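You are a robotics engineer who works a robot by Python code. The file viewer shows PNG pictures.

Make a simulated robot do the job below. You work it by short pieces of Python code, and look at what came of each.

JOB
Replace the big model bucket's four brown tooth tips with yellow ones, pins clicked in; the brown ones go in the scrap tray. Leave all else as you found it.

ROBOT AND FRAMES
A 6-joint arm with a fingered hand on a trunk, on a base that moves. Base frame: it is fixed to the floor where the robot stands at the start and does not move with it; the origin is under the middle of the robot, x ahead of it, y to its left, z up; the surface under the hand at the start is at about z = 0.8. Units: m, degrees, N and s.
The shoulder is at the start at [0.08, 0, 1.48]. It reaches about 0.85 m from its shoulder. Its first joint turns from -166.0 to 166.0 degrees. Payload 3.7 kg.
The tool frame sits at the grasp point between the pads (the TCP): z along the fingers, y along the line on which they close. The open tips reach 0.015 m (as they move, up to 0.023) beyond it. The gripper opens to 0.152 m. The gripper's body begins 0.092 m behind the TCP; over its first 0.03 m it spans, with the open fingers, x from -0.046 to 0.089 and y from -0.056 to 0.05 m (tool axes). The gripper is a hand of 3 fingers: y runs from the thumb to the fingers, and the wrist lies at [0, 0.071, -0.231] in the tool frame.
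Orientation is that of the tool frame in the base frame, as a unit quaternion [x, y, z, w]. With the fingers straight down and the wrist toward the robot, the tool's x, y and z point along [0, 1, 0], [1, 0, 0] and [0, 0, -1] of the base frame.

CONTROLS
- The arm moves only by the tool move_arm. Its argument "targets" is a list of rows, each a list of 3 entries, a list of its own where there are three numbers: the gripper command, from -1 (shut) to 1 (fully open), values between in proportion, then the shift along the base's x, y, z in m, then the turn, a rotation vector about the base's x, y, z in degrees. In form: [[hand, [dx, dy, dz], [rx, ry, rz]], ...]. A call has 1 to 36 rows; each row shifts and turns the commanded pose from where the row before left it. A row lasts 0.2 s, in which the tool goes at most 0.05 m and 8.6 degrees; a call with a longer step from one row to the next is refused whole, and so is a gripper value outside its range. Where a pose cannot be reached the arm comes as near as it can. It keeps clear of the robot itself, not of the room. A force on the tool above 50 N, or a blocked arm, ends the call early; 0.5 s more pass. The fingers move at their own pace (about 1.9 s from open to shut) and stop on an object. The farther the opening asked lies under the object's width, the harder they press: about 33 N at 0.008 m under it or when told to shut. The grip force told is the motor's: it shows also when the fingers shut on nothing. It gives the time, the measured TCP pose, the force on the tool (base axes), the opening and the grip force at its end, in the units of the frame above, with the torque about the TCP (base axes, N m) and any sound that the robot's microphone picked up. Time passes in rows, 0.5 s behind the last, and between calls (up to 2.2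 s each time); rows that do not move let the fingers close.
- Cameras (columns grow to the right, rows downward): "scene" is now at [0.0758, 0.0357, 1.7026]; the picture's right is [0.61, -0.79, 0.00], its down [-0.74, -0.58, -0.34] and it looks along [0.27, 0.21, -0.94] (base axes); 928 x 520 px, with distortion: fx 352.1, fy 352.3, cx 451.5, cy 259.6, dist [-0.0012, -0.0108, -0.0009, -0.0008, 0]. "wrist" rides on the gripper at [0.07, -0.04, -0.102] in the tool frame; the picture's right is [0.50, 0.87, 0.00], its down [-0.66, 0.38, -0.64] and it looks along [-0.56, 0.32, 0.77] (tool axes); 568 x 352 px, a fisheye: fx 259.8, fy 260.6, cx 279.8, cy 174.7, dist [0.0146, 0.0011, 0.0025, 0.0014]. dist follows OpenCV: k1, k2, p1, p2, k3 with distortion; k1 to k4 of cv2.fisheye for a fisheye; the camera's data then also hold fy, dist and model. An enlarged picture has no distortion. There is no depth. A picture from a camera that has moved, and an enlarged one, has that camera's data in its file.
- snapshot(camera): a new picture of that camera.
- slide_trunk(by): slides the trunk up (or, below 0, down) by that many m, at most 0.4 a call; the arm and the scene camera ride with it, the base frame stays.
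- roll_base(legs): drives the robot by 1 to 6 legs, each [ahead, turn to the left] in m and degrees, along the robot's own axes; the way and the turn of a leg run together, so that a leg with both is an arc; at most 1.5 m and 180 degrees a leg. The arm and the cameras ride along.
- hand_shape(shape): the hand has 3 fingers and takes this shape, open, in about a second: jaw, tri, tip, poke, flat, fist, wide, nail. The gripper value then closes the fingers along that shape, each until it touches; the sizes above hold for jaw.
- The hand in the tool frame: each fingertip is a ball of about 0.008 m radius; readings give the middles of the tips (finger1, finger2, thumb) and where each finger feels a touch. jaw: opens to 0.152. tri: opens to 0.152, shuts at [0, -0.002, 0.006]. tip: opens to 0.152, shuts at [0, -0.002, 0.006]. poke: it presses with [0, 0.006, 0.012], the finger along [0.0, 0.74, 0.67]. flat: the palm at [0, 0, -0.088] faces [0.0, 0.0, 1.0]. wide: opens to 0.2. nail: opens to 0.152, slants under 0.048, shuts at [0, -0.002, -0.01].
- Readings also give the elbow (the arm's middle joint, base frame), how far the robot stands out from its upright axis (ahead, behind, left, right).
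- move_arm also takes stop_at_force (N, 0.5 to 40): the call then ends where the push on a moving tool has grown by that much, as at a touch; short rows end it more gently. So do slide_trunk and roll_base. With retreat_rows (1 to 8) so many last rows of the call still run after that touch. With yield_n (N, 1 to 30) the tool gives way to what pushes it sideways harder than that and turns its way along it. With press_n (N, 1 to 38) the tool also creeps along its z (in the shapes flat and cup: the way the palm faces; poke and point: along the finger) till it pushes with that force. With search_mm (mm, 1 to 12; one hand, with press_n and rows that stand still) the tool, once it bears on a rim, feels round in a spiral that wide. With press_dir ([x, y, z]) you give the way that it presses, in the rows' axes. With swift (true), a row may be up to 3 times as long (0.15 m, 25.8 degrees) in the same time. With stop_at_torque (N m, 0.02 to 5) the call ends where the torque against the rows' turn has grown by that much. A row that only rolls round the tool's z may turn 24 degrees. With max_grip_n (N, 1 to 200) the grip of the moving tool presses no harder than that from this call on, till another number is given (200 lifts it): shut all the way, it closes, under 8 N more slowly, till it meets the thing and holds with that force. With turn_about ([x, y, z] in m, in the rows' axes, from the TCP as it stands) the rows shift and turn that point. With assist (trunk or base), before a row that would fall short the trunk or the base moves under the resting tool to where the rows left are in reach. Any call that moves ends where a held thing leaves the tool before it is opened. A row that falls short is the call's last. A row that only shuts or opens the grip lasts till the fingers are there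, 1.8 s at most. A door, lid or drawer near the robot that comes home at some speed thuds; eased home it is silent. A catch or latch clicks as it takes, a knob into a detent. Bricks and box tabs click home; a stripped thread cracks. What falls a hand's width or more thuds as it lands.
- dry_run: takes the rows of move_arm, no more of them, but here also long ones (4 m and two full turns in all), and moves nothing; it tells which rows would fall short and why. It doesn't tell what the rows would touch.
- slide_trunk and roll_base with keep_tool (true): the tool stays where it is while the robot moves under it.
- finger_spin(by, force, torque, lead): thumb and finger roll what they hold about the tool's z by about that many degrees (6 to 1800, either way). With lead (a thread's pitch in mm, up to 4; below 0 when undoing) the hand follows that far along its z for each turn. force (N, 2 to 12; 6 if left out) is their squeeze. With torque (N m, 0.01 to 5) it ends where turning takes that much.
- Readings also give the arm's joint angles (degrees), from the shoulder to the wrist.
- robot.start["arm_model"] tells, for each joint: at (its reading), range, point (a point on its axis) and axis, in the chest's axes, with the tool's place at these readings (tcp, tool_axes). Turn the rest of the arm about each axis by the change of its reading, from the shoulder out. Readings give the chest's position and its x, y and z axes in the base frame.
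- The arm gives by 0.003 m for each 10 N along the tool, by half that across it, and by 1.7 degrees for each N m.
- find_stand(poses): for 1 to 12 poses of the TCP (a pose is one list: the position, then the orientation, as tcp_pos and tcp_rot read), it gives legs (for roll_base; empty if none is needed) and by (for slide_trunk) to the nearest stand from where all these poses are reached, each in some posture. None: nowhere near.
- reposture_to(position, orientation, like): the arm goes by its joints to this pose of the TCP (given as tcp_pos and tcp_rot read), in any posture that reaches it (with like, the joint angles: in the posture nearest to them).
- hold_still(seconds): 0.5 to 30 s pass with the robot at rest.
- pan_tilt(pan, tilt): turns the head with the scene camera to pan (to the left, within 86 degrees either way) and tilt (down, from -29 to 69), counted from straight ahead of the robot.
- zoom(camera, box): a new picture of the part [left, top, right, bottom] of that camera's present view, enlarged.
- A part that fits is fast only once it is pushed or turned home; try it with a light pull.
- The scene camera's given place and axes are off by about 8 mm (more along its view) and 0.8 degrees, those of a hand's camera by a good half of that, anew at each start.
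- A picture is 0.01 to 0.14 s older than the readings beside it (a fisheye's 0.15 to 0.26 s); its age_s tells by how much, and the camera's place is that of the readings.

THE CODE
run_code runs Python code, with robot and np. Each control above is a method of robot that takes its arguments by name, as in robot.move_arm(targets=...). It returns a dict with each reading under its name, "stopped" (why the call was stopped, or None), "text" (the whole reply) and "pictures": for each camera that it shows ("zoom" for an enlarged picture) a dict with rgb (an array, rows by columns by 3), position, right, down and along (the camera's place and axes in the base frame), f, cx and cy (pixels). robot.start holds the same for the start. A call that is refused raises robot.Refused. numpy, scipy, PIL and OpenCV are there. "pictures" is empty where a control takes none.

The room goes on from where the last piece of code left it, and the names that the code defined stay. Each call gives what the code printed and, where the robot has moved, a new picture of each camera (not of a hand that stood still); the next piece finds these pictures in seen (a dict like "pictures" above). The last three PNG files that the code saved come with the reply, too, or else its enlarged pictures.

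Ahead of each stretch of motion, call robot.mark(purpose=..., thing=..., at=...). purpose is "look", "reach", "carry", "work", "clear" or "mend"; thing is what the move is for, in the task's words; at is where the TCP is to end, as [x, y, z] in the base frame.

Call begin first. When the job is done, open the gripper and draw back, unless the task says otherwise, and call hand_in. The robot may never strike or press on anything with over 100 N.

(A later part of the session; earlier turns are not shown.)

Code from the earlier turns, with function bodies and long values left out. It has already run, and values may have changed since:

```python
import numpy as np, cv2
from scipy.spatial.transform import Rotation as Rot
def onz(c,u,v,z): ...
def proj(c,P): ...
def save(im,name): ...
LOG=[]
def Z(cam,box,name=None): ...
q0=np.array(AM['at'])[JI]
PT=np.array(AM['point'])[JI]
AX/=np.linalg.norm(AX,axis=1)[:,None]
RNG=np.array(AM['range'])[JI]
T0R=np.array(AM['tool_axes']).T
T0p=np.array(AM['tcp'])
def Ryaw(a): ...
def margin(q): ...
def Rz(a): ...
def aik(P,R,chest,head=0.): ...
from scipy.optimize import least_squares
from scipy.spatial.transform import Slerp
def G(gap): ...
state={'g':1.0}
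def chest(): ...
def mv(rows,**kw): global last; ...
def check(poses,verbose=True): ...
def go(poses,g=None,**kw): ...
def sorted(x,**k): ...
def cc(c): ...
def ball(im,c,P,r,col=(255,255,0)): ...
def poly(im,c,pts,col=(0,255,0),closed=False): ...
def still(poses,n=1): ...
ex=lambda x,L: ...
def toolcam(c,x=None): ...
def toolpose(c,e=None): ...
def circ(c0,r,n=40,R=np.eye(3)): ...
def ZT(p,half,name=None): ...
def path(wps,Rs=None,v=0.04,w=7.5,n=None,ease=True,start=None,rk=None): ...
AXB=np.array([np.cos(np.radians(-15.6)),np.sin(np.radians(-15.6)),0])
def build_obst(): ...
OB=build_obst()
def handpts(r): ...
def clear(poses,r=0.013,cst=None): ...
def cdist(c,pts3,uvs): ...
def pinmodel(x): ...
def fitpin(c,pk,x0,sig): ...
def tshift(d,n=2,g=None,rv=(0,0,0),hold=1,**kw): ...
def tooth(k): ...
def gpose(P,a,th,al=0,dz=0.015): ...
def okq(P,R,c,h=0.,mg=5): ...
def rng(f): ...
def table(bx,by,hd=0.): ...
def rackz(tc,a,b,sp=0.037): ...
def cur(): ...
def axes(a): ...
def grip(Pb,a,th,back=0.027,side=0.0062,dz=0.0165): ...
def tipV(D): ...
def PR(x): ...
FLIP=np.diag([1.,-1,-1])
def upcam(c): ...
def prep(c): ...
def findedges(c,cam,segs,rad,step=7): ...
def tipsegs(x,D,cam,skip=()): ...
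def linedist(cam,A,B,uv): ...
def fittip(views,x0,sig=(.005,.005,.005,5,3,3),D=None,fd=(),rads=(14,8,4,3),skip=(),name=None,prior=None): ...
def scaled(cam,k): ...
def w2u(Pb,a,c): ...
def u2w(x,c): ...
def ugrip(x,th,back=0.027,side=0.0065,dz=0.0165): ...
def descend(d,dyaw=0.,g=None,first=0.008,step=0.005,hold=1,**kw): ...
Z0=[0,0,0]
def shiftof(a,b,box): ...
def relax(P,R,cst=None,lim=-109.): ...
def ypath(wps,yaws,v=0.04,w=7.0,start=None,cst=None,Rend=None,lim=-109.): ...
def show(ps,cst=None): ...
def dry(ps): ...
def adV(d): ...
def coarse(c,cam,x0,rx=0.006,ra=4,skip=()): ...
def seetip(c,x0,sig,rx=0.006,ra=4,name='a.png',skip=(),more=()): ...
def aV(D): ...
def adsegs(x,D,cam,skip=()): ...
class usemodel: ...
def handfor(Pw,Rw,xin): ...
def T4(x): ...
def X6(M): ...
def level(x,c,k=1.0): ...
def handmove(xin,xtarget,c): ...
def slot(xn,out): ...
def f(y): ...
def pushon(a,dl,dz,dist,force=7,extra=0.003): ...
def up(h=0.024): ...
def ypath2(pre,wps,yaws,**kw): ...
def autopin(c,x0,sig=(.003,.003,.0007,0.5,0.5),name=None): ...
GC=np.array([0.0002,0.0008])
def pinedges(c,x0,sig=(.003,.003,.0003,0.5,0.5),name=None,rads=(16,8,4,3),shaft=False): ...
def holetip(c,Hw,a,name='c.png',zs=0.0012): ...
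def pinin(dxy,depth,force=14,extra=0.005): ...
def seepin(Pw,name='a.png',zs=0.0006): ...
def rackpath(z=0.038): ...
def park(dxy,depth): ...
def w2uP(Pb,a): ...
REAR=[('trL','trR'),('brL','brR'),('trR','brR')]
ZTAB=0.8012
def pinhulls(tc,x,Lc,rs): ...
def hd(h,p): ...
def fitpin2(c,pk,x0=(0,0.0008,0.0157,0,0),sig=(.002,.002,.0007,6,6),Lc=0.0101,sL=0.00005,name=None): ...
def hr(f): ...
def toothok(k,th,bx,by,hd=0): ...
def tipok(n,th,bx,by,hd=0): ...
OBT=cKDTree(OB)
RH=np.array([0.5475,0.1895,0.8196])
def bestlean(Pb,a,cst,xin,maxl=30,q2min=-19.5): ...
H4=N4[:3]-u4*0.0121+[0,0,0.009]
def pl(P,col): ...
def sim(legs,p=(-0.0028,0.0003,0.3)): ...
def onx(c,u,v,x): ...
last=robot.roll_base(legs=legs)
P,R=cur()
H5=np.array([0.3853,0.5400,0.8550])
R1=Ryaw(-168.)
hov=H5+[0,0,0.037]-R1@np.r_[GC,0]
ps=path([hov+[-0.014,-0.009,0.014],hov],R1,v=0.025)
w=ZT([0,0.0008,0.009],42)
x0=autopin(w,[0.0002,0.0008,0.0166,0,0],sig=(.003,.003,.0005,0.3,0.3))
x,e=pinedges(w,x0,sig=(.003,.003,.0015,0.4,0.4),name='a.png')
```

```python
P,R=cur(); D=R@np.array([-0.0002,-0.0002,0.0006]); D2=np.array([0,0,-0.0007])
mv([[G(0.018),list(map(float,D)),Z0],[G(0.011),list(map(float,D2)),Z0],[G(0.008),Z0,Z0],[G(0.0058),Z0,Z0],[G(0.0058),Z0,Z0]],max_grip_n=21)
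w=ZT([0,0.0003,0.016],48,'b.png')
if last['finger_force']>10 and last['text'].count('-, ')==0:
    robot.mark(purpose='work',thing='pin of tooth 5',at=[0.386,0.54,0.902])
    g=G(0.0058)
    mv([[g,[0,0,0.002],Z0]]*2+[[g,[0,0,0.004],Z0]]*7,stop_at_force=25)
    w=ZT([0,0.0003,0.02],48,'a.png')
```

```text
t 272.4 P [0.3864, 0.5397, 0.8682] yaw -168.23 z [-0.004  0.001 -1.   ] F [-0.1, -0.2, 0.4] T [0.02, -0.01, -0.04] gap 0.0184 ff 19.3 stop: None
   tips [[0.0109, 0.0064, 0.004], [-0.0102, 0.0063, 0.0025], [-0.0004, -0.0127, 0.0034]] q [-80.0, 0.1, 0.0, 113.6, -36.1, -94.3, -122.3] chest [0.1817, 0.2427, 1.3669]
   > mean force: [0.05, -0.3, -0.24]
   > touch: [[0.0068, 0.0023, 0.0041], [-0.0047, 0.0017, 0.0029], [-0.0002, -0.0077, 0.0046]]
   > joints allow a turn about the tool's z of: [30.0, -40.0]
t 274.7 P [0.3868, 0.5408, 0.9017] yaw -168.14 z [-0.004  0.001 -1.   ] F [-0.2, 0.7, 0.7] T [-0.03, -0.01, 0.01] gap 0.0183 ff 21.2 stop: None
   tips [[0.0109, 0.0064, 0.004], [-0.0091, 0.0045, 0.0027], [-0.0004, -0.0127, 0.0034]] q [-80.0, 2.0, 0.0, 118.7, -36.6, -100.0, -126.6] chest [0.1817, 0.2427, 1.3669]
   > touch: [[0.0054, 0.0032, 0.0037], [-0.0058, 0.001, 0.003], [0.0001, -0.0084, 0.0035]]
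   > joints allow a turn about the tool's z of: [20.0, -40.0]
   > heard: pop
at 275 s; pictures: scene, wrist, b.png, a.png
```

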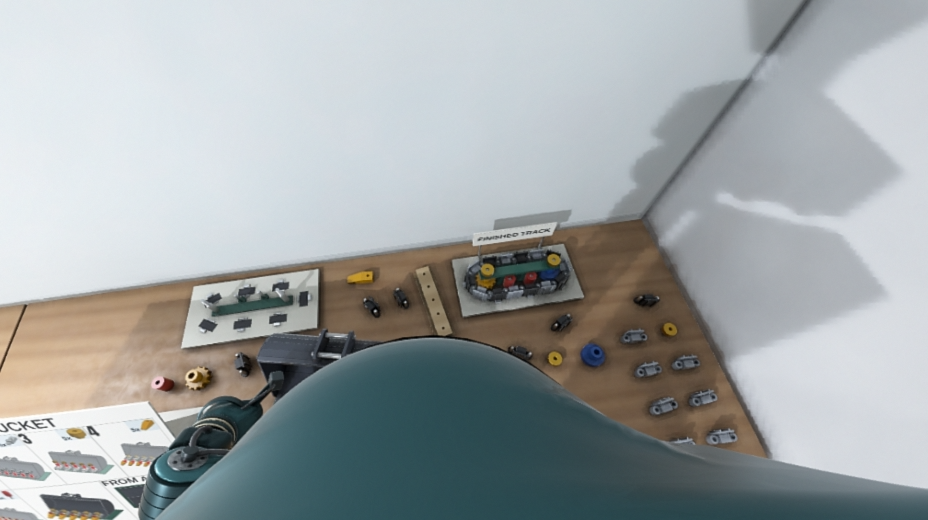

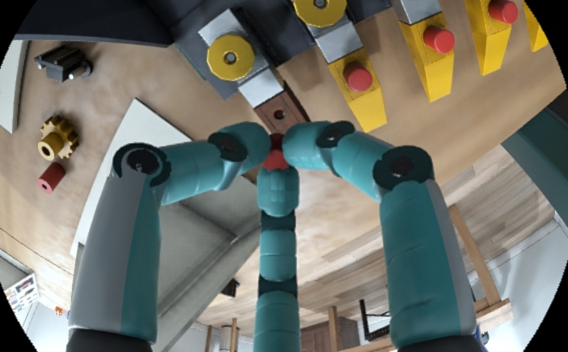

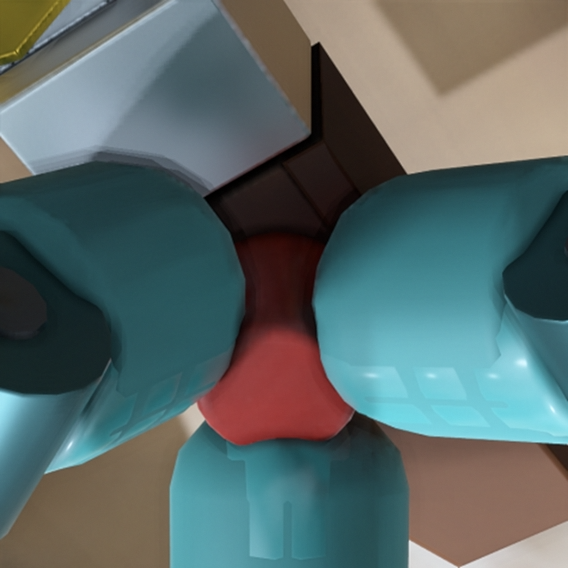

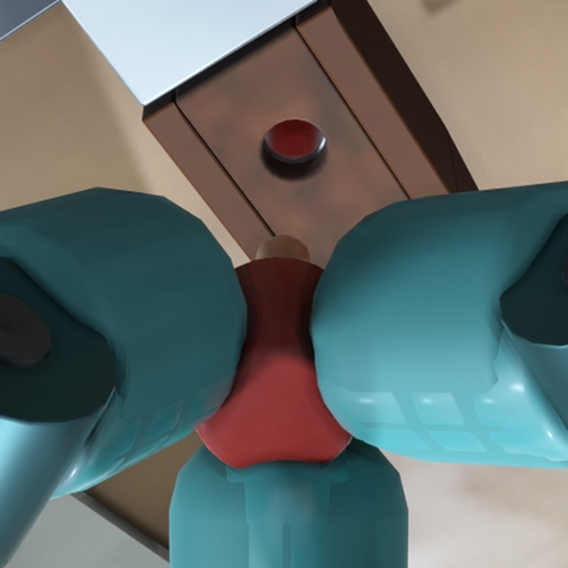

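```python
pk=dict(sh=[(256,259),(260,247),(269,238),(283,234),(297,238),(306,247),(310,259)],bot=[(235,268),(258,260),(282,257),(304,260),(324,268)],top=[(197,425),(202,442),(216,458),(338,455),(348,444),(353,436)])
y,e,a=fitpin2(w,pk,name='a.png'); PINE=e.copy()
from scipy.interpolate import CubicSpline
def rotm(ax,deg):
    t=np.radians(deg); K=np.array([[0,-ax[2],ax[1]],[ax[2],0,-ax[0]],[-ax[1],ax[0],0]])
    return np.eye(3)+np.sin(t)[:,None,None]*K+(1-np.cos(t))[:,None,None]*(K@K)
def fkv(Q,cst):
    c,h=cst; n=len(Q); R=np.tile(np.eye(3),(n,1,1)); p=np.zeros((n,3)); pts=[]
    for i in range(6):
        pts.append(R@PT[i]+p); Ri=rotm(AX[i]/np.linalg.norm(AX[i]),Q[:,i]-q0[i])
        p=p+np.einsum('nij,nj->ni',R,PT[i]-Ri@PT[i]); R=R@Ri
    Hm=Rz(h); pts=np.array(pts)
    return (R@T0p+p)@Hm.T+c,Hm@R@T0R,pts@Hm.T+c,pts
def jplan(A,B,r=0.013,held=None,K=4,N=36,want=0.03,init=None,cst=None,mg=8):
    """short joint path from pose A to pose B that keeps clear of the scene"""
    cst=chest() if cst is None else cst; qa=aik(*A,*cst)[0]; qb=aik(*B,*cst)[0]; Hh=handpts(r)
    if held is not None: Hh=np.vstack([Hh,held])
    tk=np.linspace(0,1,K+2); t=np.linspace(0,1,N)
    def clr(P,R,pts):
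        S=np.einsum('nij,kj->nki',R,Hh[:,:3])+P[:,None]; d=np.minimum(OBT.query(S.reshape(-1,3))[0].reshape(len(P),-1),S[...,2]-ZTAB)-Hh[:,3]
        Aa=np.stack([pts[2]+(pts[4]-pts[2])*u for u in (0,.33,.66,1)],1); d2=OBT.query(Aa.reshape(-1,3))[0].reshape(len(P),-1)-0.065
        return np.c_[d,d2]
    Pe,Re,pe,_=fkv(np.array([qa,qb]),cst); ce=clr(Pe,Re,pe)
    lim=np.minimum(want,np.minimum(ce[0]+t[:,None]*0.2,ce[1]+(1-t[:,None])*0.2)-0.001)
    mgv=np.minimum(mg,np.minimum(margin(qa)+t*30,margin(qb)+(1-t)*30))[:,None]
    def Qof(v): return CubicSpline(tk,np.vstack([qa,v.reshape(K,6),qb]),bc_type='natural')(t)
    def f(v):
        Q=Qof(v); P,R,pts,loc=fkv(Q,cst); dP=np.diff(P,axis=0)/0.045; dR=np.diff(R,axis=0).reshape(N-1,9)/np.sqrt(2)/np.radians(9)
        return np.r_[dP.ravel(),dR.ravel(),np.diff(Q,axis=0).ravel()/25,np.diff(dP,axis=0).ravel()*2,np.maximum(0,lim-clr(P,R,pts)).ravel()*150,
                     np.maximum(0,mgv-np.minimum(Q-RNG[:,0],RNG[:,1]-Q)).ravel()*0.6,np.maximum(0,0.005-loc[2][:,0])*200,np.maximum(0,34-Q[:,2])*0.3]
    if init is None: v0=np.array([qa+(qb-qa)*u for u in tk[1:-1]])
    else: v0=np.array([aik(p,relax(np.array(p),Ryaw(y_),cst,-105.),*cst)[0] for p,y_ in init])
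    s=least_squares(f,v0.ravel(),max_nfev=40,x_scale=10.,diff_step=1e-3); t=np.linspace(0,1,240); Q=Qof(s.x); P,R,pts,loc=fkv(Q,cst); cl=clr(P,R,pts).min(1)
    u=t[:,None]; P=P+(A[0]-P[0])*(1-u)+(B[0]-P[-1])*u
    Rr=Rot.from_rotvec(Rot.from_matrix(A[1]@R[0].T).as_rotvec()*(1-u)+Rot.from_matrix(B[1]@R[-1].T).as_rotvec()*u)*Rot.from_matrix(R)
    print('cost %.2f len %.3f min clearance %.3f (mid %.3f) margin %.1f elbow x %.3f'%(s.cost,np.linalg.norm(np.diff(P,axis=0),axis=1).sum(),cl.min(),cl[40:-40].min(),min(margin(q) for q in Q),loc[2][:,0].min()))
    return [(P[i],Rr[i].as_matrix()) for i in range(240)]
def resample(ps,v=0.04,w=7.8,smooth=4):
    P=np.array([p for p,_ in ps]); Rr=Rot.from_matrix([r for _,r in ps])
    cost=np.r_[0,np.cumsum(np.maximum(np.linalg.norm(np.diff(P,axis=0),axis=1)/v,np.degrees((Rr[1:]*Rr[:-1].inv()).magnitude())/w)+1e-7)]
    n=int(np.ceil(cost[-1]+1.7)); wt=np.ones(n); wt[0]=wt[-1]=0.35; wt[1]=wt[-2]=0.8
    cq=np.clip(np.r_[0,np.cumsum(wt)]/wt.sum()*cost[-1],0,cost[-1]); sl=Slerp(cost,Rr)
    return [(np.array([np.interp(c,cost,P[:,k]) for k in range(3)]),sl(c).as_matrix()) for c in cq]
PINH=np.array([[0,0,0.012,0.008],[0,0,0.026,0.003]])
Rr=Ryaw(135); hovR=RH+[0,0,0.038]-Rr@np.r_[PINE[:2],0]
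import time; t0=time.time()
pO=jplan(cur(),(hovR+[0,0,0.012],Rr),held=PINH,init=[([0.41,0.51,0.99],185),([0.48,0.42,1.05],170),([0.55,0.28,1.03],150),([0.55,0.2,0.95],138)]); print(time.time()-t0)
show(resample(pO))
pF=jplan(cur(),(hovR+[0,0,0.012],Rr),held=PINH,init=[([0.385,0.46,0.91],175),([0.40,0.37,0.90],140),([0.44,0.25,0.89],120),([0.5,0.19,0.89],125)])
show(resample(pF))
```

```text
base [-0.55  0.24 15.7 ] tilt [0.2  1.98] +- [0.38 0.58] Lc,r [10.1   2.64] end [-0.2   0.21 25.8 ] rms 0.72
cost 3.45 len 0.573 min clearance 0.029 (mid 0.029) margin 8.0 elbow x 0.063
10.78568434715271
[0.3853 0.5411 0.9017] yaw -168 tilt 0 [ -81.    2.  119.  -37. -101. -126.]
[0.3934 0.5392 0.9118] yaw -169 tilt 1 [ -80.    3.  120.  -38. -101. -128.]
[0.4115 0.533  0.9348] yaw -170 tilt 3 [ -78.    4.  124.  -40. -103. -131.]
[0.4343 0.5223 0.9625] yaw -173 tilt 6 [ -75.    5.  129.  -42. -105. -135.]
[0.4588 0.5099 0.988 ] yaw -176 tilt 9 [ -71.    6.  132.  -44. -106. -140.]
[0.4858 0.4967 1.0102] yaw -179 tilt 11 [ -67.    8.  135.  -45. -107. -143.]
[0.5142 0.4806 1.0284] yaw 178 tilt 13 [ -62.   10.  137.  -46. -107. -147.]
[0.5418 0.4588 1.041 ] yaw 174 tilt 14 [ -56.   12.  138.  -45. -107. -149.]
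[0.5633 0.4287 1.0433] yaw 169 tilt 14 [ -49.   12.  138.  -43. -107. -150.]
[0.5745 0.3946 1.0333] yaw 165 tilt 13 [ -43.   10.  139.  -41. -106. -150.]
[0.5784 0.3617 1.0161] yaw 160 tilt 11 [ -36.    7.  139.  -38. -105. -149.]
[0.5792 0.3305 0.9954] yaw 156 tilt 9 [ -30.    4.  138.  -35. -102. -147.]
[0.5775 0.3009 0.9725] yaw 152 tilt 7 [ -24.    1.  136.  -33.  -99. -145.]
[0.5735 0.2726 0.9484] yaw 148 tilt 6 [ -19.   -2.  134.  -31.  -96. -144.]
[0.5679 0.2451 0.9236] yaw 144 tilt 4 [ -13.   -5.  131.  -29.  -92. -142.]
[0.5602 0.2183 0.8987] yaw 140 tilt 2 [  -7.   -7.  127.  -28.  -88. -141.]
[0.5519 0.1978 0.8785] yaw 137 tilt 1 [  -3.   -8.  124.  -27.  -85. -140.]
[0.5475 0.1892 0.8696] yaw 135 tilt 0 [  -1.   -9.  123.  -27.  -84. -140.]
cost 7.50 len 0.642 min clearance 0.027 (mid 0.027) margin 7.6 elbow x 0.004
[0.3853 0.5411 0.9017] yaw -168 tilt 0 [ -81.    2.  119.  -37. -101. -126.]
[0.3789 0.5289 0.9004] yaw -168 tilt 1 [ -82.    0.  121.  -38. -101. -127.]
[0.3655 0.5001 0.8985] yaw -167 tilt 2 [ -84.   -4.  125.  -39. -103. -127.]
[0.3507 0.4633 0.8961] yaw -165 tilt 4 [ -87.  -10.  130.  -40. -104. -126.]
[0.337  0.4263 0.8919] yaw -164 tilt 6 [ -90.  -15.  134.  -41. -106. -125.]
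[0.3238 0.3895 0.8849] yaw -164 tilt 8 [ -93.  -21.  137.  -40. -106. -123.]
[0.3127 0.3522 0.8769] yaw -164 tilt 11 [ -95.  -27.  138.  -38. -107. -120.]
[0.3064 0.3137 0.8701] yaw -165 tilt 14 [ -96.  -32.  139.  -36. -107. -117.]
[0.3083 0.2743 0.866 ] yaw -167 tilt 18 [ -95.  -37.  139.  -36. -107. -116.]
[0.3237 0.2382 0.868 ] yaw -169 tilt 23 [ -91.  -39.  139.  -39. -107. -120.]
[0.345  0.2137 0.8783] yaw -173 tilt 29 [ -83.  -39.  138.  -45. -107. -128.]
[0.3648 0.1994 0.8956] yaw -177 tilt 34 [ -73.  -36.  137.  -52. -107. -137.]
[0.3828 0.1912 0.9172] yaw 176 tilt 38 [ -62.  -32.  138.  -57. -107. -147.]
[0.4    0.1838 0.938 ] yaw 169 tilt 39 [ -51.  -27.  139.  -60. -107. -155.]
[0.4185 0.1745 0.9537] yaw 161 tilt 39 [ -40.  -22.  139.  -61. -106. -160.]
[0.442  0.1643 0.9581] yaw 154 tilt 36 [ -29.  -17.  138.  -59. -104. -163.]
[0.469  0.16   0.9445] yaw 149 tilt 30 [ -20.  -13.  136.  -53. -100. -160.]
[0.4927 0.1627 0.9239] yaw 145 tilt 23 [ -14.  -11.  132.  -46.  -95. -155.]
[0.5125 0.1696 0.9036] yaw 142 tilt 15 [  -9.  -10.  129.  -40.  -92. -150.]
[0.5296 0.1785 0.8859] yaw 139 tilt 8 [  -5.   -9.  126.  -33.  -88. -145.]
[0.5422 0.186  0.8741] yaw 136 tilt 2 [  -2.   -9.  124.  -29.  -85. -141.]
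[0.5475 0.1892 0.8696] yaw 135 tilt 0 [  -1.   -9.  123.  -27.  -84. -140.]
at 275 s; pictures: a.png
```

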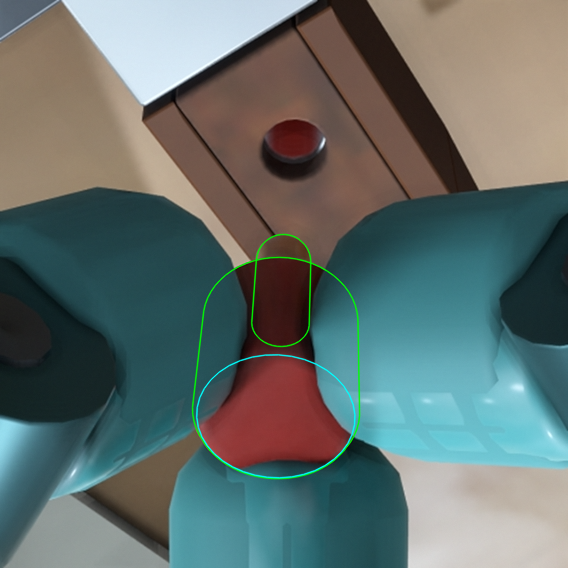

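```python
sel=OB[(OB[:,2]>0.90)&(OB[:,0]<0.7)&(OB[:,1]<0.62)&(OB[:,1]>0.2)]
print(sel.min(0),sel.max(0),len(sel))
zs=Z('scene',[240,300,400,390]); I=zs['rgb'].copy()
for p,q in zip(sel,proj(zs,sel)):
    if 0<=q[0]<I.shape[1] and 0<=q[1]<I.shape[0]: cv2.circle(I,(int(q[0]),int(q[1])),2,(255,0,0) if p[2]>0.965 else (0,255,0) if p[2]>0.94 else (0,120,255),-1)
save(I,'a.png')
z0=LOG[127]; I=z0['rgb'].copy()
for p,q in zip(sel,proj(z0,sel)):
    if 0<=q[0]<I.shape[1] and 0<=q[1]<I.shape[0]: cv2.circle(I,(int(q[0]),int(q[1])),2,(255,0,0) if p[2]>0.965 else (0,255,0) if p[2]>0.94 else (0,120,255),-1)
save(I,'b.png')
```

```text
[0.4146 0.2576 0.901 ] [0.5759 0.5495 0.992 ] 2389
at 275 s; pictures: a.png, b.png
```

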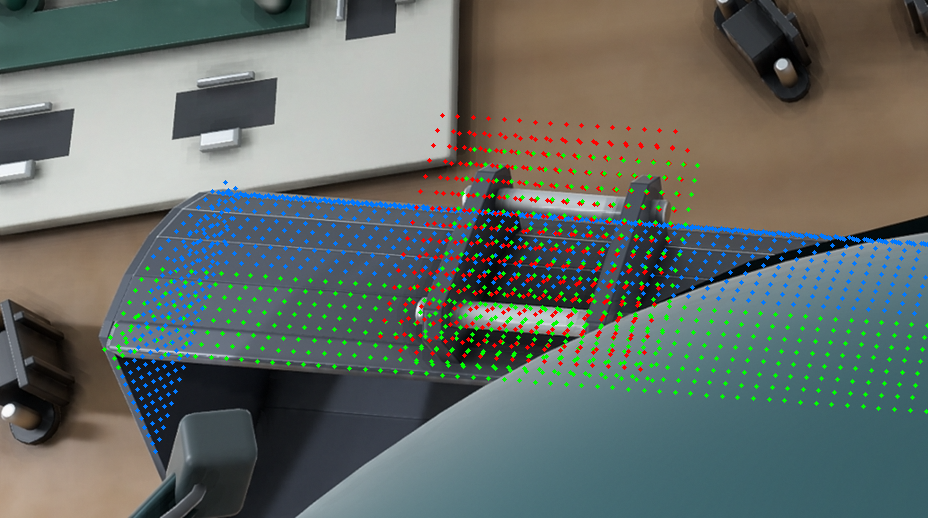

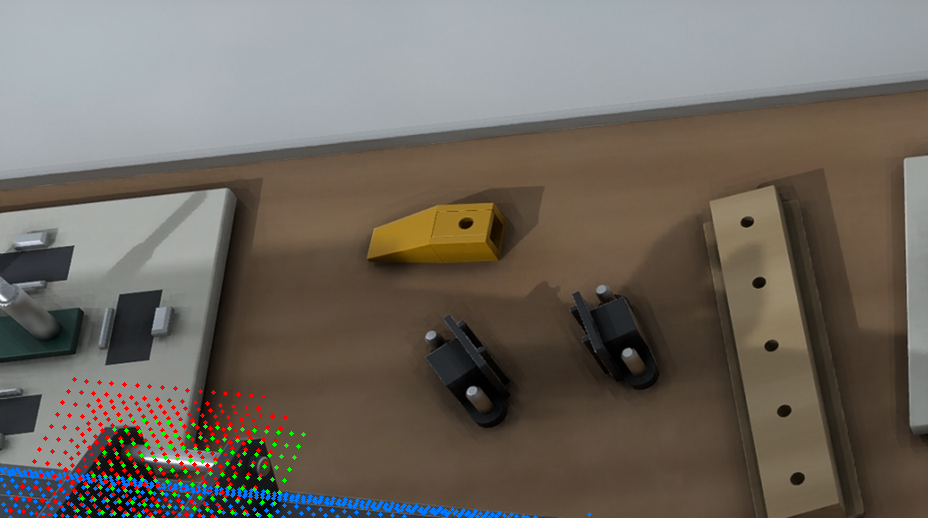

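```python
def tail(ps,Pend,n=12): return ps+[(ps[-1][0]+(np.array(Pend)-ps[-1][0])*t,ps[-1][1]) for t in np.linspace(0,1,n+1)[1:]]
ps=resample(tail(pO,hovR)); print(len(ps)); clear(ps,0.013)
if dry(ps):
    robot.mark(purpose='carry',thing='pin of tooth 5',at=[0.547,0.189,0.837])
    go(still(ps,3))
    w=ZT([0,0.0003,0.03],48,'a.png'); w2=ZT([0.0,0.0,0.04],110,'b.png'); print(cur())
```

```text
18
clearance (np.float64(0.0298), 10, 1, array([0.565, 0.344, 1.013]), array([0.531, 0.353, 0.992]))
dry: every row is in reach
t 279.2 P [0.5495, 0.1873, 0.856] yaw 135.18 z [ 0.001 -0.002 -1.   ] F [0.6, -0.1, 0.9] T [-0.02, -0.04, 0.05] gap 0.0181 ff 20.8 stop: None
   tips [[0.0109, 0.0064, 0.004], [-0.0091, 0.0045, 0.0027], [-0.0004, -0.0127, 0.0034]] q [-0.8, -9.0, 0.0, 120.0, -27.1, -81.1, -138.9] chest [0.1818, 0.2427, 1.3669]
   > mean force: [0.04, 0.11, 0.19]
   > touch: [[0.0059, 0.003, 0.0041], [-0.0055, 0.0025, 0.0033], [0.0002, -0.0071, 0.0038]]
   > joints allow a turn about the tool's z of: [50.0, -20.0]
(array([0.5479, 0.1881, 0.8566]), array([[-0.7058, -0.7084, -0.0011],
       [-0.7084,  0.7058, -0.0033],
       [ 0.0031, -0.0016, -1.    ]]))
at 279 s; pictures: scene, wrist, a.png, b.png
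```

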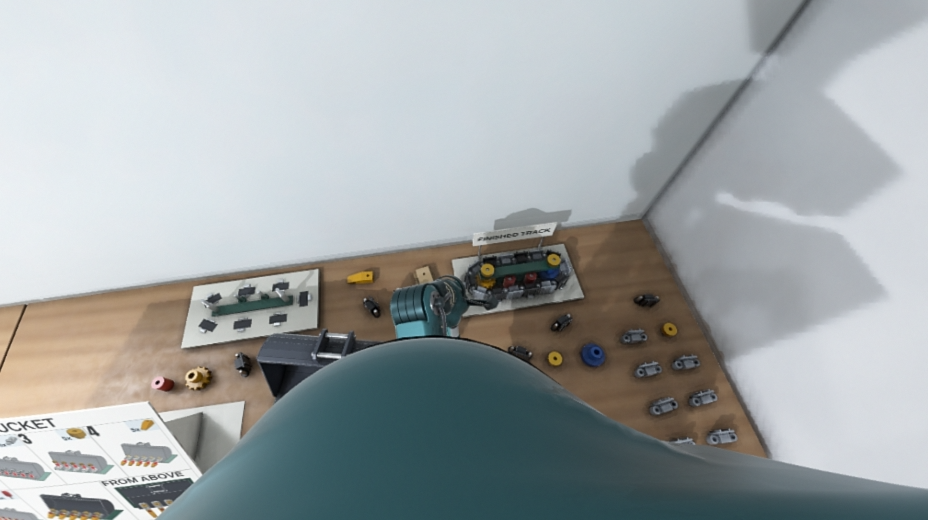

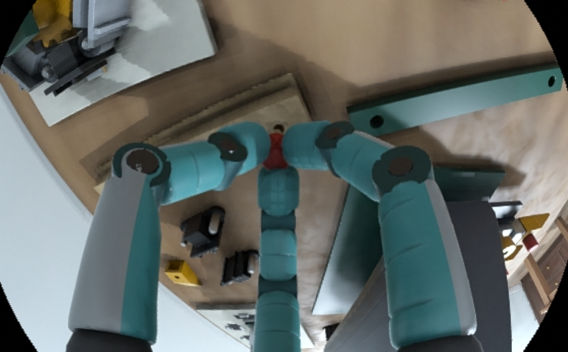

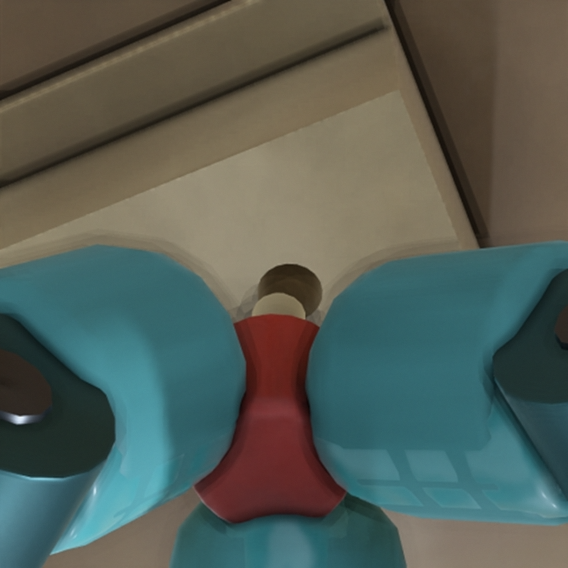

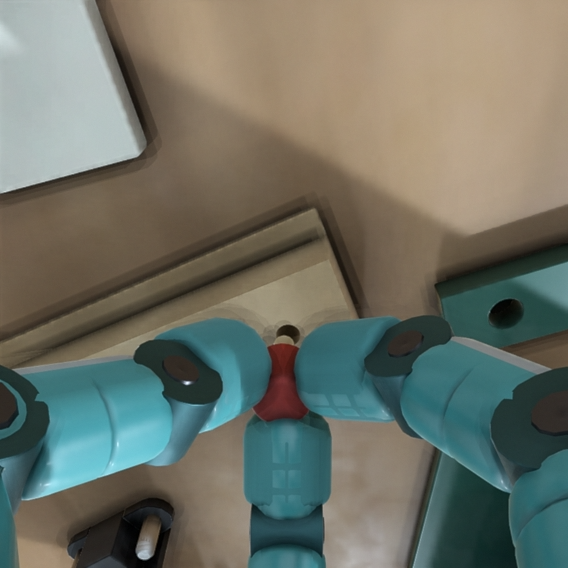

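```python
old=[p for p in LOG if p['cam']=='wrist' and np.allclose(p['tcp_pos'],[0.5492,0.1896,0.8552],atol=2e-4)][-1]
tco=toolcam(old); zo=0.0372; dist=np.linalg.norm(onz(tco,436,438,zo)[:2]-np.array([-0.0001,-0.0001])); print('corner to hole',dist)
tc=toolcam(w); print(rackz(tc,(290,292.5),(401,91),dist))
pk=dict(sh=[(252,315),(256,304),(266,296),(279,293),(292,296),(301,304),(306,317)],bot=[(235,323),(256,316),(279,314),(300,318),(319,327)],top=[(195,486),(203,501),(220,515),(330,511),(340,502),(346,493)])
y,e,a=fitpin2(w,pk,name='a.png'); PINE=e.copy()
for z in (0.036,0.037,0.038): print(onz(tc,290,292.5,z)*1000)
```

```text
corner to hole 0.02547639153700641
0.0430385720648111
base [-1.02  0.14 16.19] tilt [-0.19  1.17] +- [0.39 0.59] Lc,r [10.1   2.69] end [-0.82  0.18 26.29] rms 0.47
[-2.5071  2.3232 36.    ]
[-3.019   2.6078 37.    ]
[-3.5309  2.8924 38.    ]
at 279 s; pictures: a.png
```

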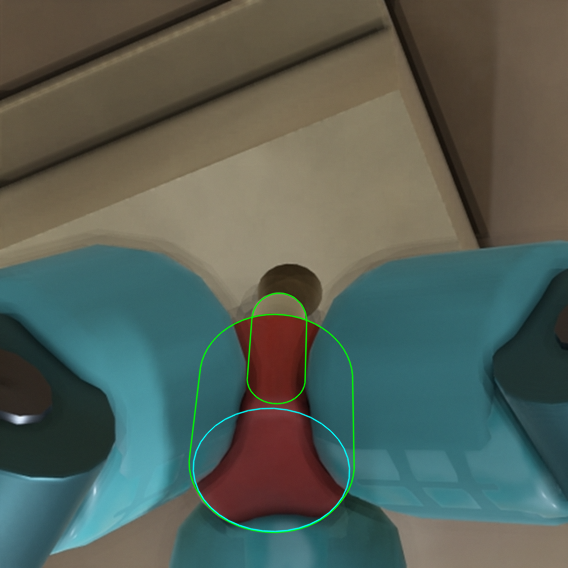

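```python
P,R=cur(); D=R@np.array([-0.00215,0.00245,0]); g=state['g']
mv([[g,[float(D[0]),float(D[1]),-0.003],Z0],[g,[0,0,-0.003],Z0],[g,Z0,Z0]],stop_at_force=3)
w=ZT([0,0.0003,0.028],30,'a.png'); print(cur())
```

```text
t 280.3 P [0.5496, 0.1905, 0.8501] yaw 135.18 z [ 0.001 -0.002 -1.   ] F [-0.2, -1.0, -0.3] T [-0.02, -0.01, -0.03] gap 0.018 ff 21.2 stop: None
   tips [[0.0109, 0.0064, 0.004], [-0.0091, 0.0045, 0.0027], [-0.0004, -0.0127, 0.0034]] q [-1.4, -9.1, 0.0, 119.0, -27.5, -80.4, -137.8] chest [0.1818, 0.2427, 1.3669]
   > touch: [[0.0051, 0.0021, 0.0042], [-0.0048, 0.0028, 0.0035], [0.0004, -0.0083, 0.0047]]
   > joints allow a turn about the tool's z of: [50.0, -20.0]
(array([0.5486, 0.191 , 0.8516]), array([[-0.7059, -0.7083, -0.0011],
       [-0.7083,  0.7059, -0.0026],
       [ 0.0026, -0.001 , -1.    ]]))
at 280 s; pictures: scene, wrist, a.png
```

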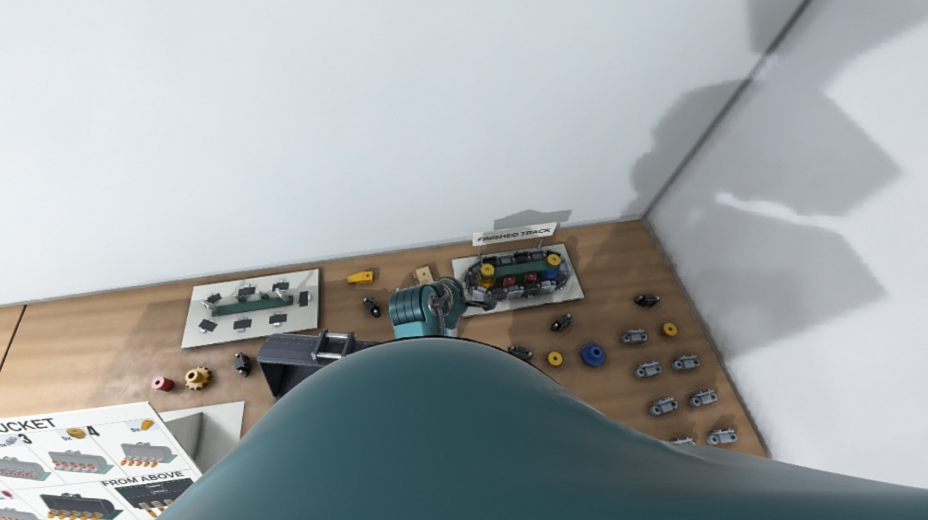

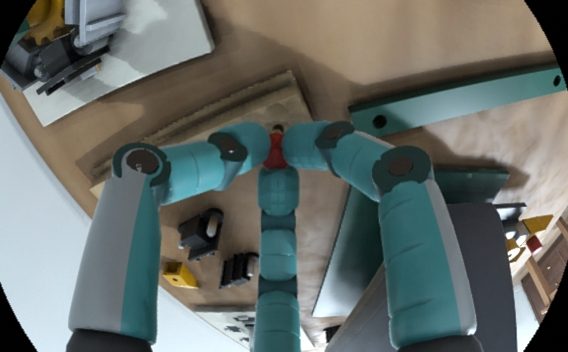

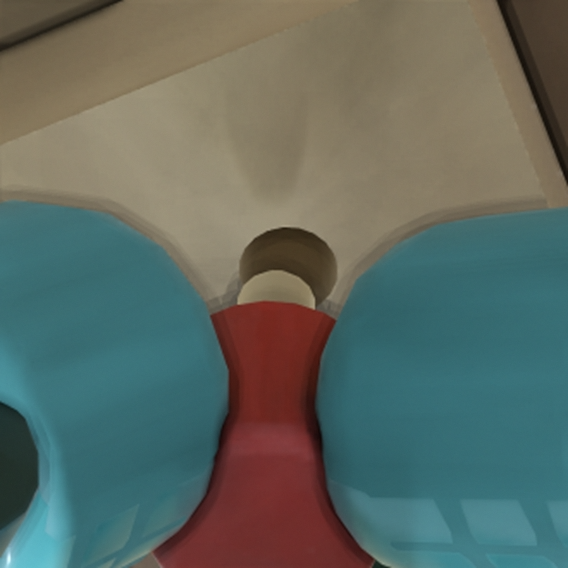

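```python
tc=toolcam(w); hh=onz(tc,288,269.6,0.0317); print(hh*1000, onz(tc,276.5,309.5,PINE[2])*1000,PINE*1000)
dxy=hh[:2]-PINE[:2]; print(dxy*1000)
P,R=cur(); D=R@np.r_[dxy,0]; dep=0.0317-0.0162-0.0016
mv([[g,[float(D[0]),float(D[1]),-0.001],Z0]]+[[g,[0,0,-(dep-0.004)/3],Z0]]*3+[[g,[0,0,-0.0015],Z0]]*2,stop_at_force=3)
w=ZT([0,0.0003,0.016],48,'a.png'); print(cur())
```

```text
[-0.4383  0.7952 31.7   ] [-0.7147  0.1284 26.2916] [-0.8181  0.1763 26.2916]
[0.3798 0.6189]
t 282.0 P [0.5476, 0.1899, 0.8367] yaw 135.18 z [ 0.001 -0.002 -1.   ] F [0.2, 0.3, 0.4] T [0.01, 0.04, 0.01] gap 0.0181 ff 20.5 stop: None
   tips [[0.0109, 0.0064, 0.004], [-0.0091, 0.0045, 0.0027], [-0.0004, -0.0127, 0.0034]] q [-1.5, -9.8, 0.0, 116.4, -27.8, -77.5, -136.2] chest [0.1818, 0.2427, 1.3669]
   > touch: [[0.0062, 0.0036, 0.0033], [-0.0048, 0.0019, 0.0028], [-0.0002, -0.0086, 0.004]]
   > joints allow a turn about the tool's z of: [60.0, -30.0]
(array([0.5469, 0.1907, 0.8373]), array([[-0.706 , -0.7082, -0.0019],
       [-0.7082,  0.706 , -0.0024],
       [ 0.0031, -0.0003, -1.    ]]))
at 282 s; pictures: scene, wrist, a.png
```

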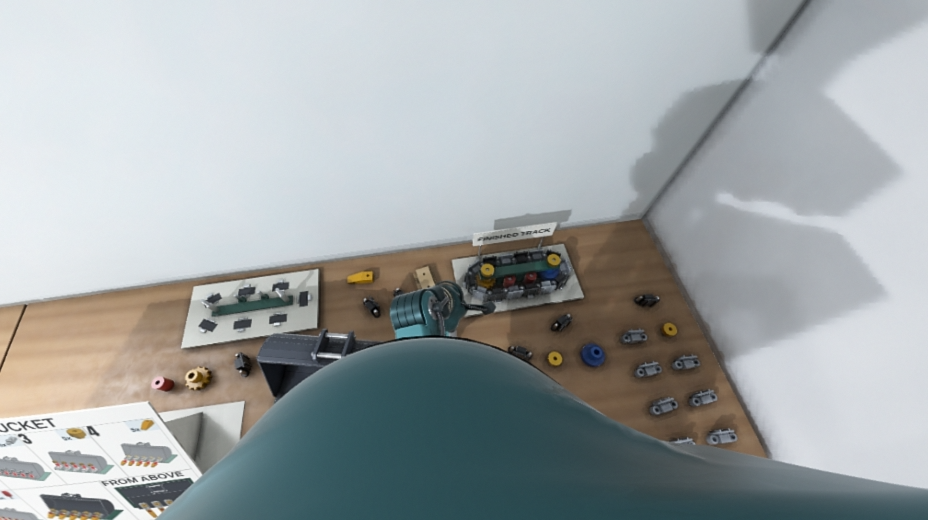

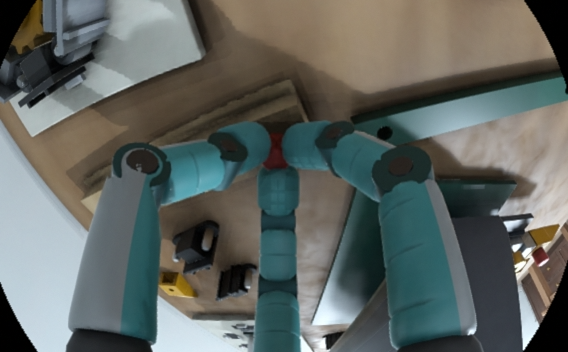

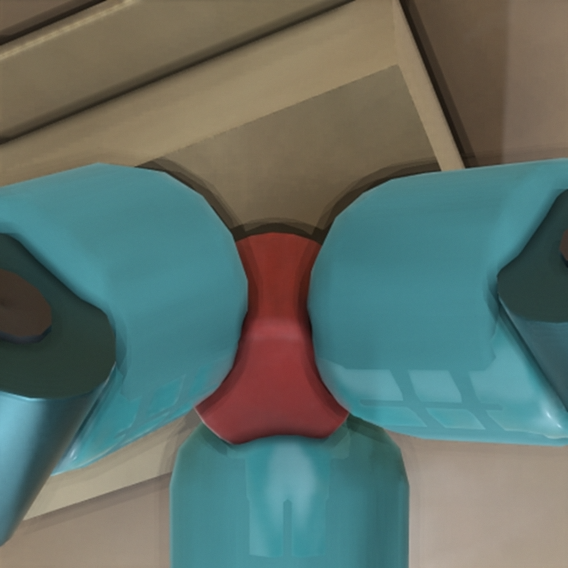

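```python
P,R=cur(); RH=P+R@np.r_[PINE[:2],0.0176]; print(RH)
T5b=H5+AXB*0.0121-[0,0,0.0175]
Pg,Rg=grip(T5b,-15.7,300,0.0255,0.0095,0.0166); Pg=Pg-Rg@np.r_[GC,0]; hov=Pg+[0,0,0.030]
A0=(P+[0,0,0.026],R)
pB=jplan(A0,(hov+[0,0,0.012],Rg),r=0.03,init=[([0.55,0.2,0.95],138),([0.55,0.28,1.03],150),([0.48,0.42,1.05],170),([0.41,0.51,0.99],185)])
def head(P0,ps,n=12): return [(np.array(P0)+(ps[0][0]-P0)*t,ps[0][1]) for t in np.linspace(0,1,n+1)[:-1]]+ps
ps=resample(tail(head(P,pB),hov)); show(ps[:4]); show(ps[-4:]); clear(ps[3:],0.032)
if dry(ps):
    robot.mark(purpose='clear',thing='pin of tooth 5',at=[0.547,0.19,0.863])
    mv([[G(0.022),Z0,Z0],[G(0.028),[0,0,0.001],Z0]],max_grip_n=200)
    ps=resample(tail(head(P+[0,0,0.001],pB),hov)); ps=still(ps,3); n=len(ps)-1
    robot.mark(purpose='reach',thing='brown tip of tooth 5',at=[float(v) for v in Pg])
    go(ps,[G(0.028)]*10+[G(0.046)]*(n-10))
    P,R=cur(); w=ZT(R.T@(T5b-AXB*0.025+[0,0,0.01]-P),72)
    x=seetip(w,w2uP(T5b,-15.7)+[0,0,0,0,0.0,0],(.003,.003,.0012,2,1,1),rx=0.004,ra=1,name='a.png',skip=REAR); print(u2w(x,w))
    print(ugrip(x,300,0.0255,0.0095,0.0166))
```

```text
[0.5474 0.1914 0.8197]
cost 3.77 len 0.603 min clearance 0.029 (mid 0.029) margin 8.0 elbow x 0.061
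[0.5469 0.1907 0.8373] yaw 135 tilt 0 [  -2.  -10.  117.  -28.  -78. -136.]
[0.5469 0.1907 0.851 ] yaw 135 tilt 0 [  -2.  -10.  120.  -28.  -81. -138.]
[0.5534 0.2029 0.8766] yaw 137 tilt 1 [  -5.   -8.  124.  -28.  -85. -139.]
[0.5636 0.2294 0.9038] yaw 141 tilt 3 [ -11.   -6.  128.  -30.  -89. -140.]
[0.4225 0.5438 0.9505] yaw -171 tilt 5 [ -77.    6.  124.  -42. -104. -133.]
[0.3973 0.5507 0.9212] yaw -168 tilt 2 [ -80.    5.  120.  -39. -101. -129.]
[0.3769 0.5531 0.8974] yaw -166 tilt 0 [ -83.    3.  117.  -37.  -99. -126.]
[0.3757 0.5532 0.8841] yaw -166 tilt 0 [ -83.    2.  114.  -37.  -97. -124.]
clearance (np.float64(0.0279), 9, 0, array([0.488, 0.475, 1.015]), array([0.484, 0.444, 0.992]))
dry: every row is in reach
t 282.9 P [0.5487, 0.1906, 0.8378] yaw 135.18 z [ 0.001 -0.002 -1.   ] F [0.2, -0.3, -0.1] T [0.0, 0.01, 0.01] gap 0.024 ff 0.1 stop: None
   tips [[0.0134, 0.0084, 0.0035], [-0.0131, 0.0075, 0.0043], [-0.0003, -0.0184, 0.0046]] q [-1.5, -9.7, 0.0, 116.7, -27.8, -77.8, -136.3] chest [0.1818, 0.2427, 1.367]
   > joints allow a turn about the tool's z of: [60.0, -30.0]
t 287.3 P [0.3764, 0.5532, 0.8829] yaw -165.78 z [ 0.001  0.004 -1.   ] F [0.1, 0.4, -0.9] T [0.03, 0.04, -0.03] gap 0.0477 ff 0.0 stop: None
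   tips [[0.0267, 0.0156, 0.0064], [-0.0268, 0.0141, 0.006], [0.0001, -0.0319, 0.0062]] q [-82.4, 2.2, 0.0, 114.4, -36.4, -96.5, -124.0] chest [0.1817, 0.2429, 1.3669]
   > mean force: [0.27, 0.2, -0.05]
   > joints allow a turn about the tool's z of: [30.0, -40.0]
tip mm [ 22.95  17.27 -45.96] yaw,pitch,roll [60.13 -1.58 -0.73] sd [0.15 0.15 0.35] [0.14 0.2  0.21] n 198 rms 0.31 {}
[  0.3979   0.5357   0.8379 -15.7647  -1.645   -0.5306]
(array([0.002 , 0.0001, 0.0294]), np.float64(0.13455200688622426))
at 287 s; pictures: scene, wrist, a.png
```

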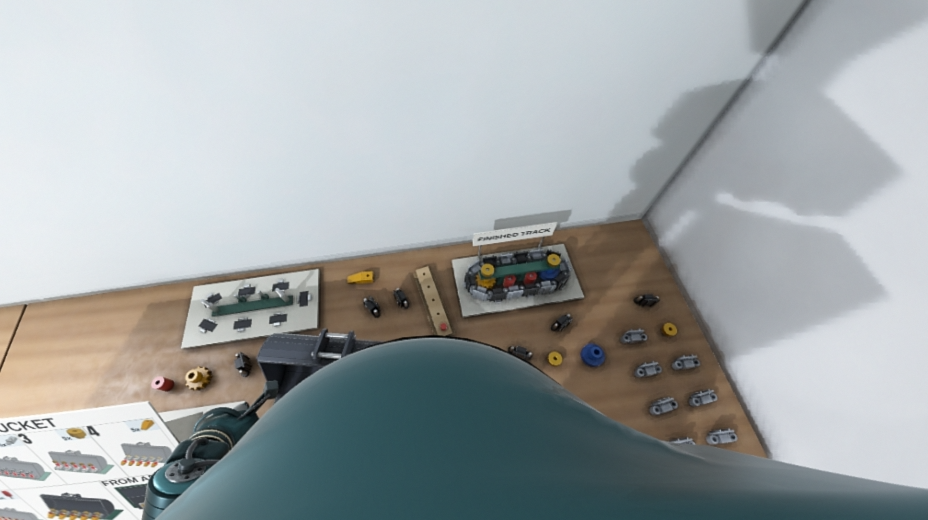

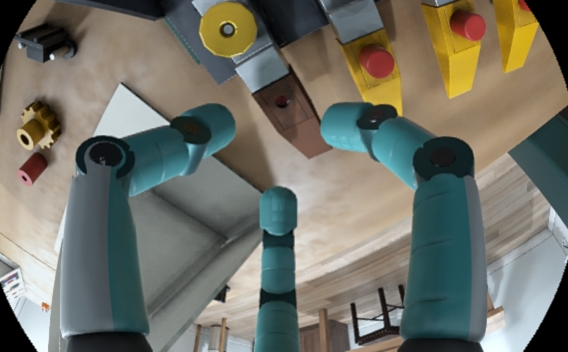

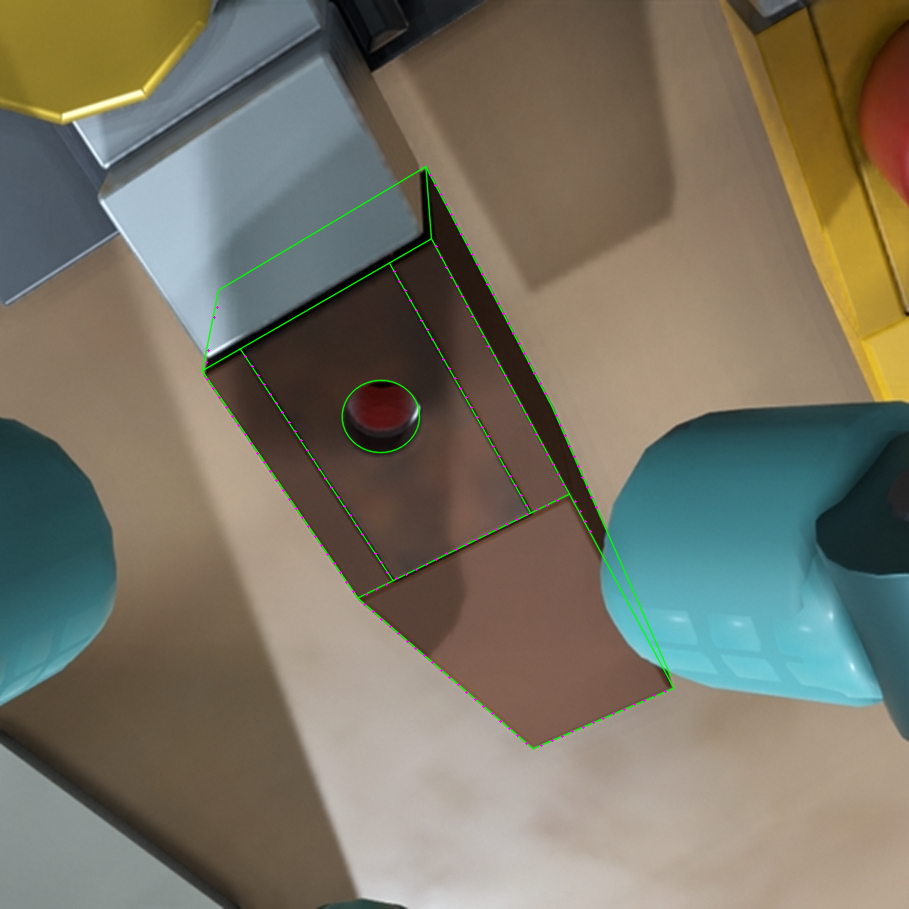

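```python
d,dy=ugrip(x,300,0.0255,0.0095,0.0166); d=d-np.r_[GC,0]
descend(d,0,stop_at_force=3,hold=0)
if last['stopped'] is None:
    mv([[-1,Z0,Z0]]*5,max_grip_n=18)
w=ZT([0.010,-0.004,0.008],72,'a.png')
```

```text
t 289.2 P [0.3781, 0.5514, 0.8531] yaw -165.78 z [ 0.001  0.004 -1.   ] F [-0.1, 0.2, 0.9] T [-0.04, -0.04, -0.01] gap 0.0477 ff 0.0 stop: None
   tips [[0.0267, 0.0156, 0.0064], [-0.0268, 0.0141, 0.006], [0.0001, -0.0319, 0.0062]] q [-82.0, 0.7, 0.0, 109.5, -36.0, -91.1, -120.5] chest [0.1817, 0.2428, 1.367]
   > touch: [[0.0437, 0.0248, 0.0004], -, -]
   > joints allow a turn about the tool's z of: [40.0, -40.0]
t 291.1 P [0.3781, 0.5514, 0.8524] yaw -165.78 z [-0.002  0.004 -1.   ] F [0.5, 3.2, 0.2] T [-0.02, 0.01, 0.04] gap 0.024 ff 18.0 stop: None
   tips [[0.0247, 0.0151, 0.0067], [-0.0083, 0.0048, 0.0025], [-0.0005, -0.0088, 0.0018]] q [-82.0, 0.7, 0.0, 109.4, -36.0, -91.0, -120.5] chest [0.182, 0.2434, 1.3669]
   > mean force: [-0.18, 0.35, 0.03]
   > touch: [[0.0209, 0.0115, 0.0063], [-0.0029, 0.0071, 0.0073], [0.0052, -0.006, 0.0023]]
   > joints allow a turn about the tool's z of: [40.0, -40.0]
at 291 s; pictures: scene, wrist, a.png
```

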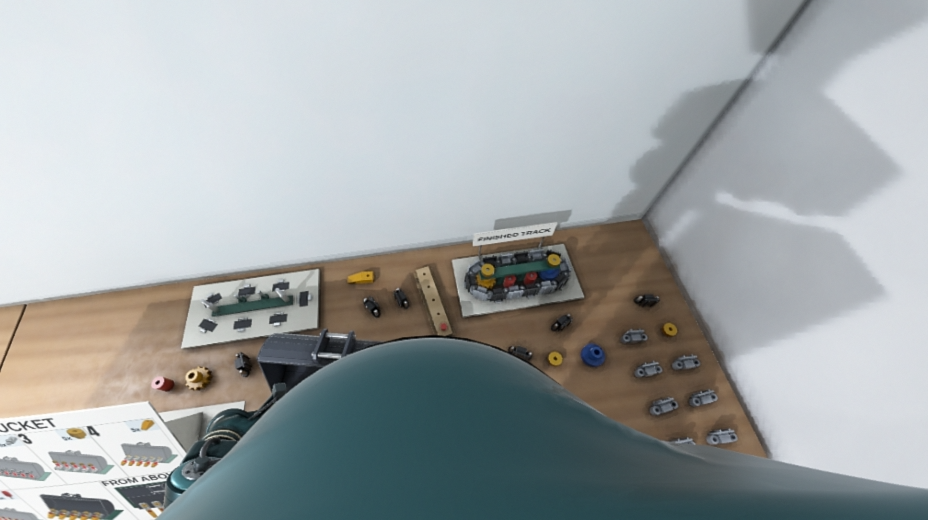

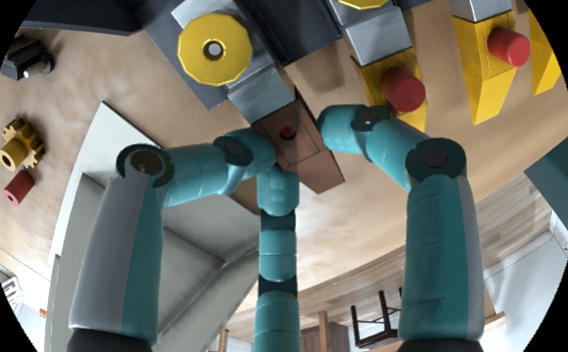

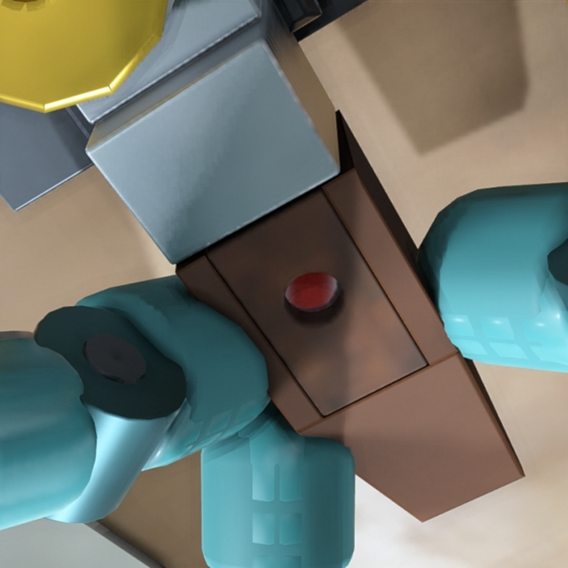

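```python
robot.mark(purpose='work',thing='brown tip of tooth 5',at=[0.345,0.561,0.853])
d=-axes(-15.75)[0]
mv([[-1,list(map(float,d*0.003)),Z0]]*2+[[-1,list(map(float,d*0.0047)),Z0]]*6,stop_at_force=15)
w=ZT([0.010,-0.004,0.008],72)
xg=seetip(w,[0.0210,0.0165,-0.016,60,0,0],(.004,.004,.0015,4,3,3),rx=0.003,ra=2,name='a.png')
N5=np.array([0.3979,0.5357,0.8465,-15.7])
x0=w2uP(N5[:3],N5[3])+[0,0,0,0,0.8,0]; wn=ZT(FLIP@(PR(x0)@[-0.007,0,0.002]+x0[:3]),62)
with usemodel(): xn=seetip(wn,x0,(.003,.003,.0012,2,0.5,0.5),rx=0.005,ra=1,name='b.png',skip=(('FL','FR'),('nrL','nrR')))
print(u2w(xn,wn), X6(np.linalg.inv(T4(xn))@T4(xg)))
```

```text
t 293.2 P [0.3444, 0.5619, 0.8537] yaw -165.78 z [ 0.001  0.002 -1.   ] F [1.0, 0.1, -0.5] T [-0.02, 0.04, 0.01] gap 0.0229 ff 17.7 stop: None
   tips [[0.0247, 0.0151, 0.0067], [-0.0085, 0.0041, 0.0025], [-0.0006, -0.008, 0.0017]] q [-88.4, 1.7, 0.0, 108.4, -38.0, -94.6, -115.8] chest [0.1816, 0.2429, 1.367]
   > touch: [[0.0213, 0.0121, 0.0058], [-0.0019, 0.0062, 0.0079], [0.0043, -0.0046, 0.0012]]
   > joints allow a turn about the tool's z of: [30.0, -50.0]
tip mm [ 22.43  14.57 -16.2 ] yaw,pitch,roll [60.78 -0.33  4.16] sd [0.09 0.07 0.2 ] [0.11 0.15 0.18] n 234 rms 0.51 {}
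tip mm [38.71 43.75 -8.9 ] yaw,pitch,roll [60.94  0.44  0.03] sd [0.06 0.04 0.17] [0.14 0.35 0.23] n 240 rms 0.58 {}
[  0.3964   0.5347   0.8445 -14.6918   0.3875   0.1653] [-0.0334  0.0001 -0.0076 -0.1589 -0.7653  4.1389]
at 293 s; pictures: scene, wrist, a.png, b.png
```

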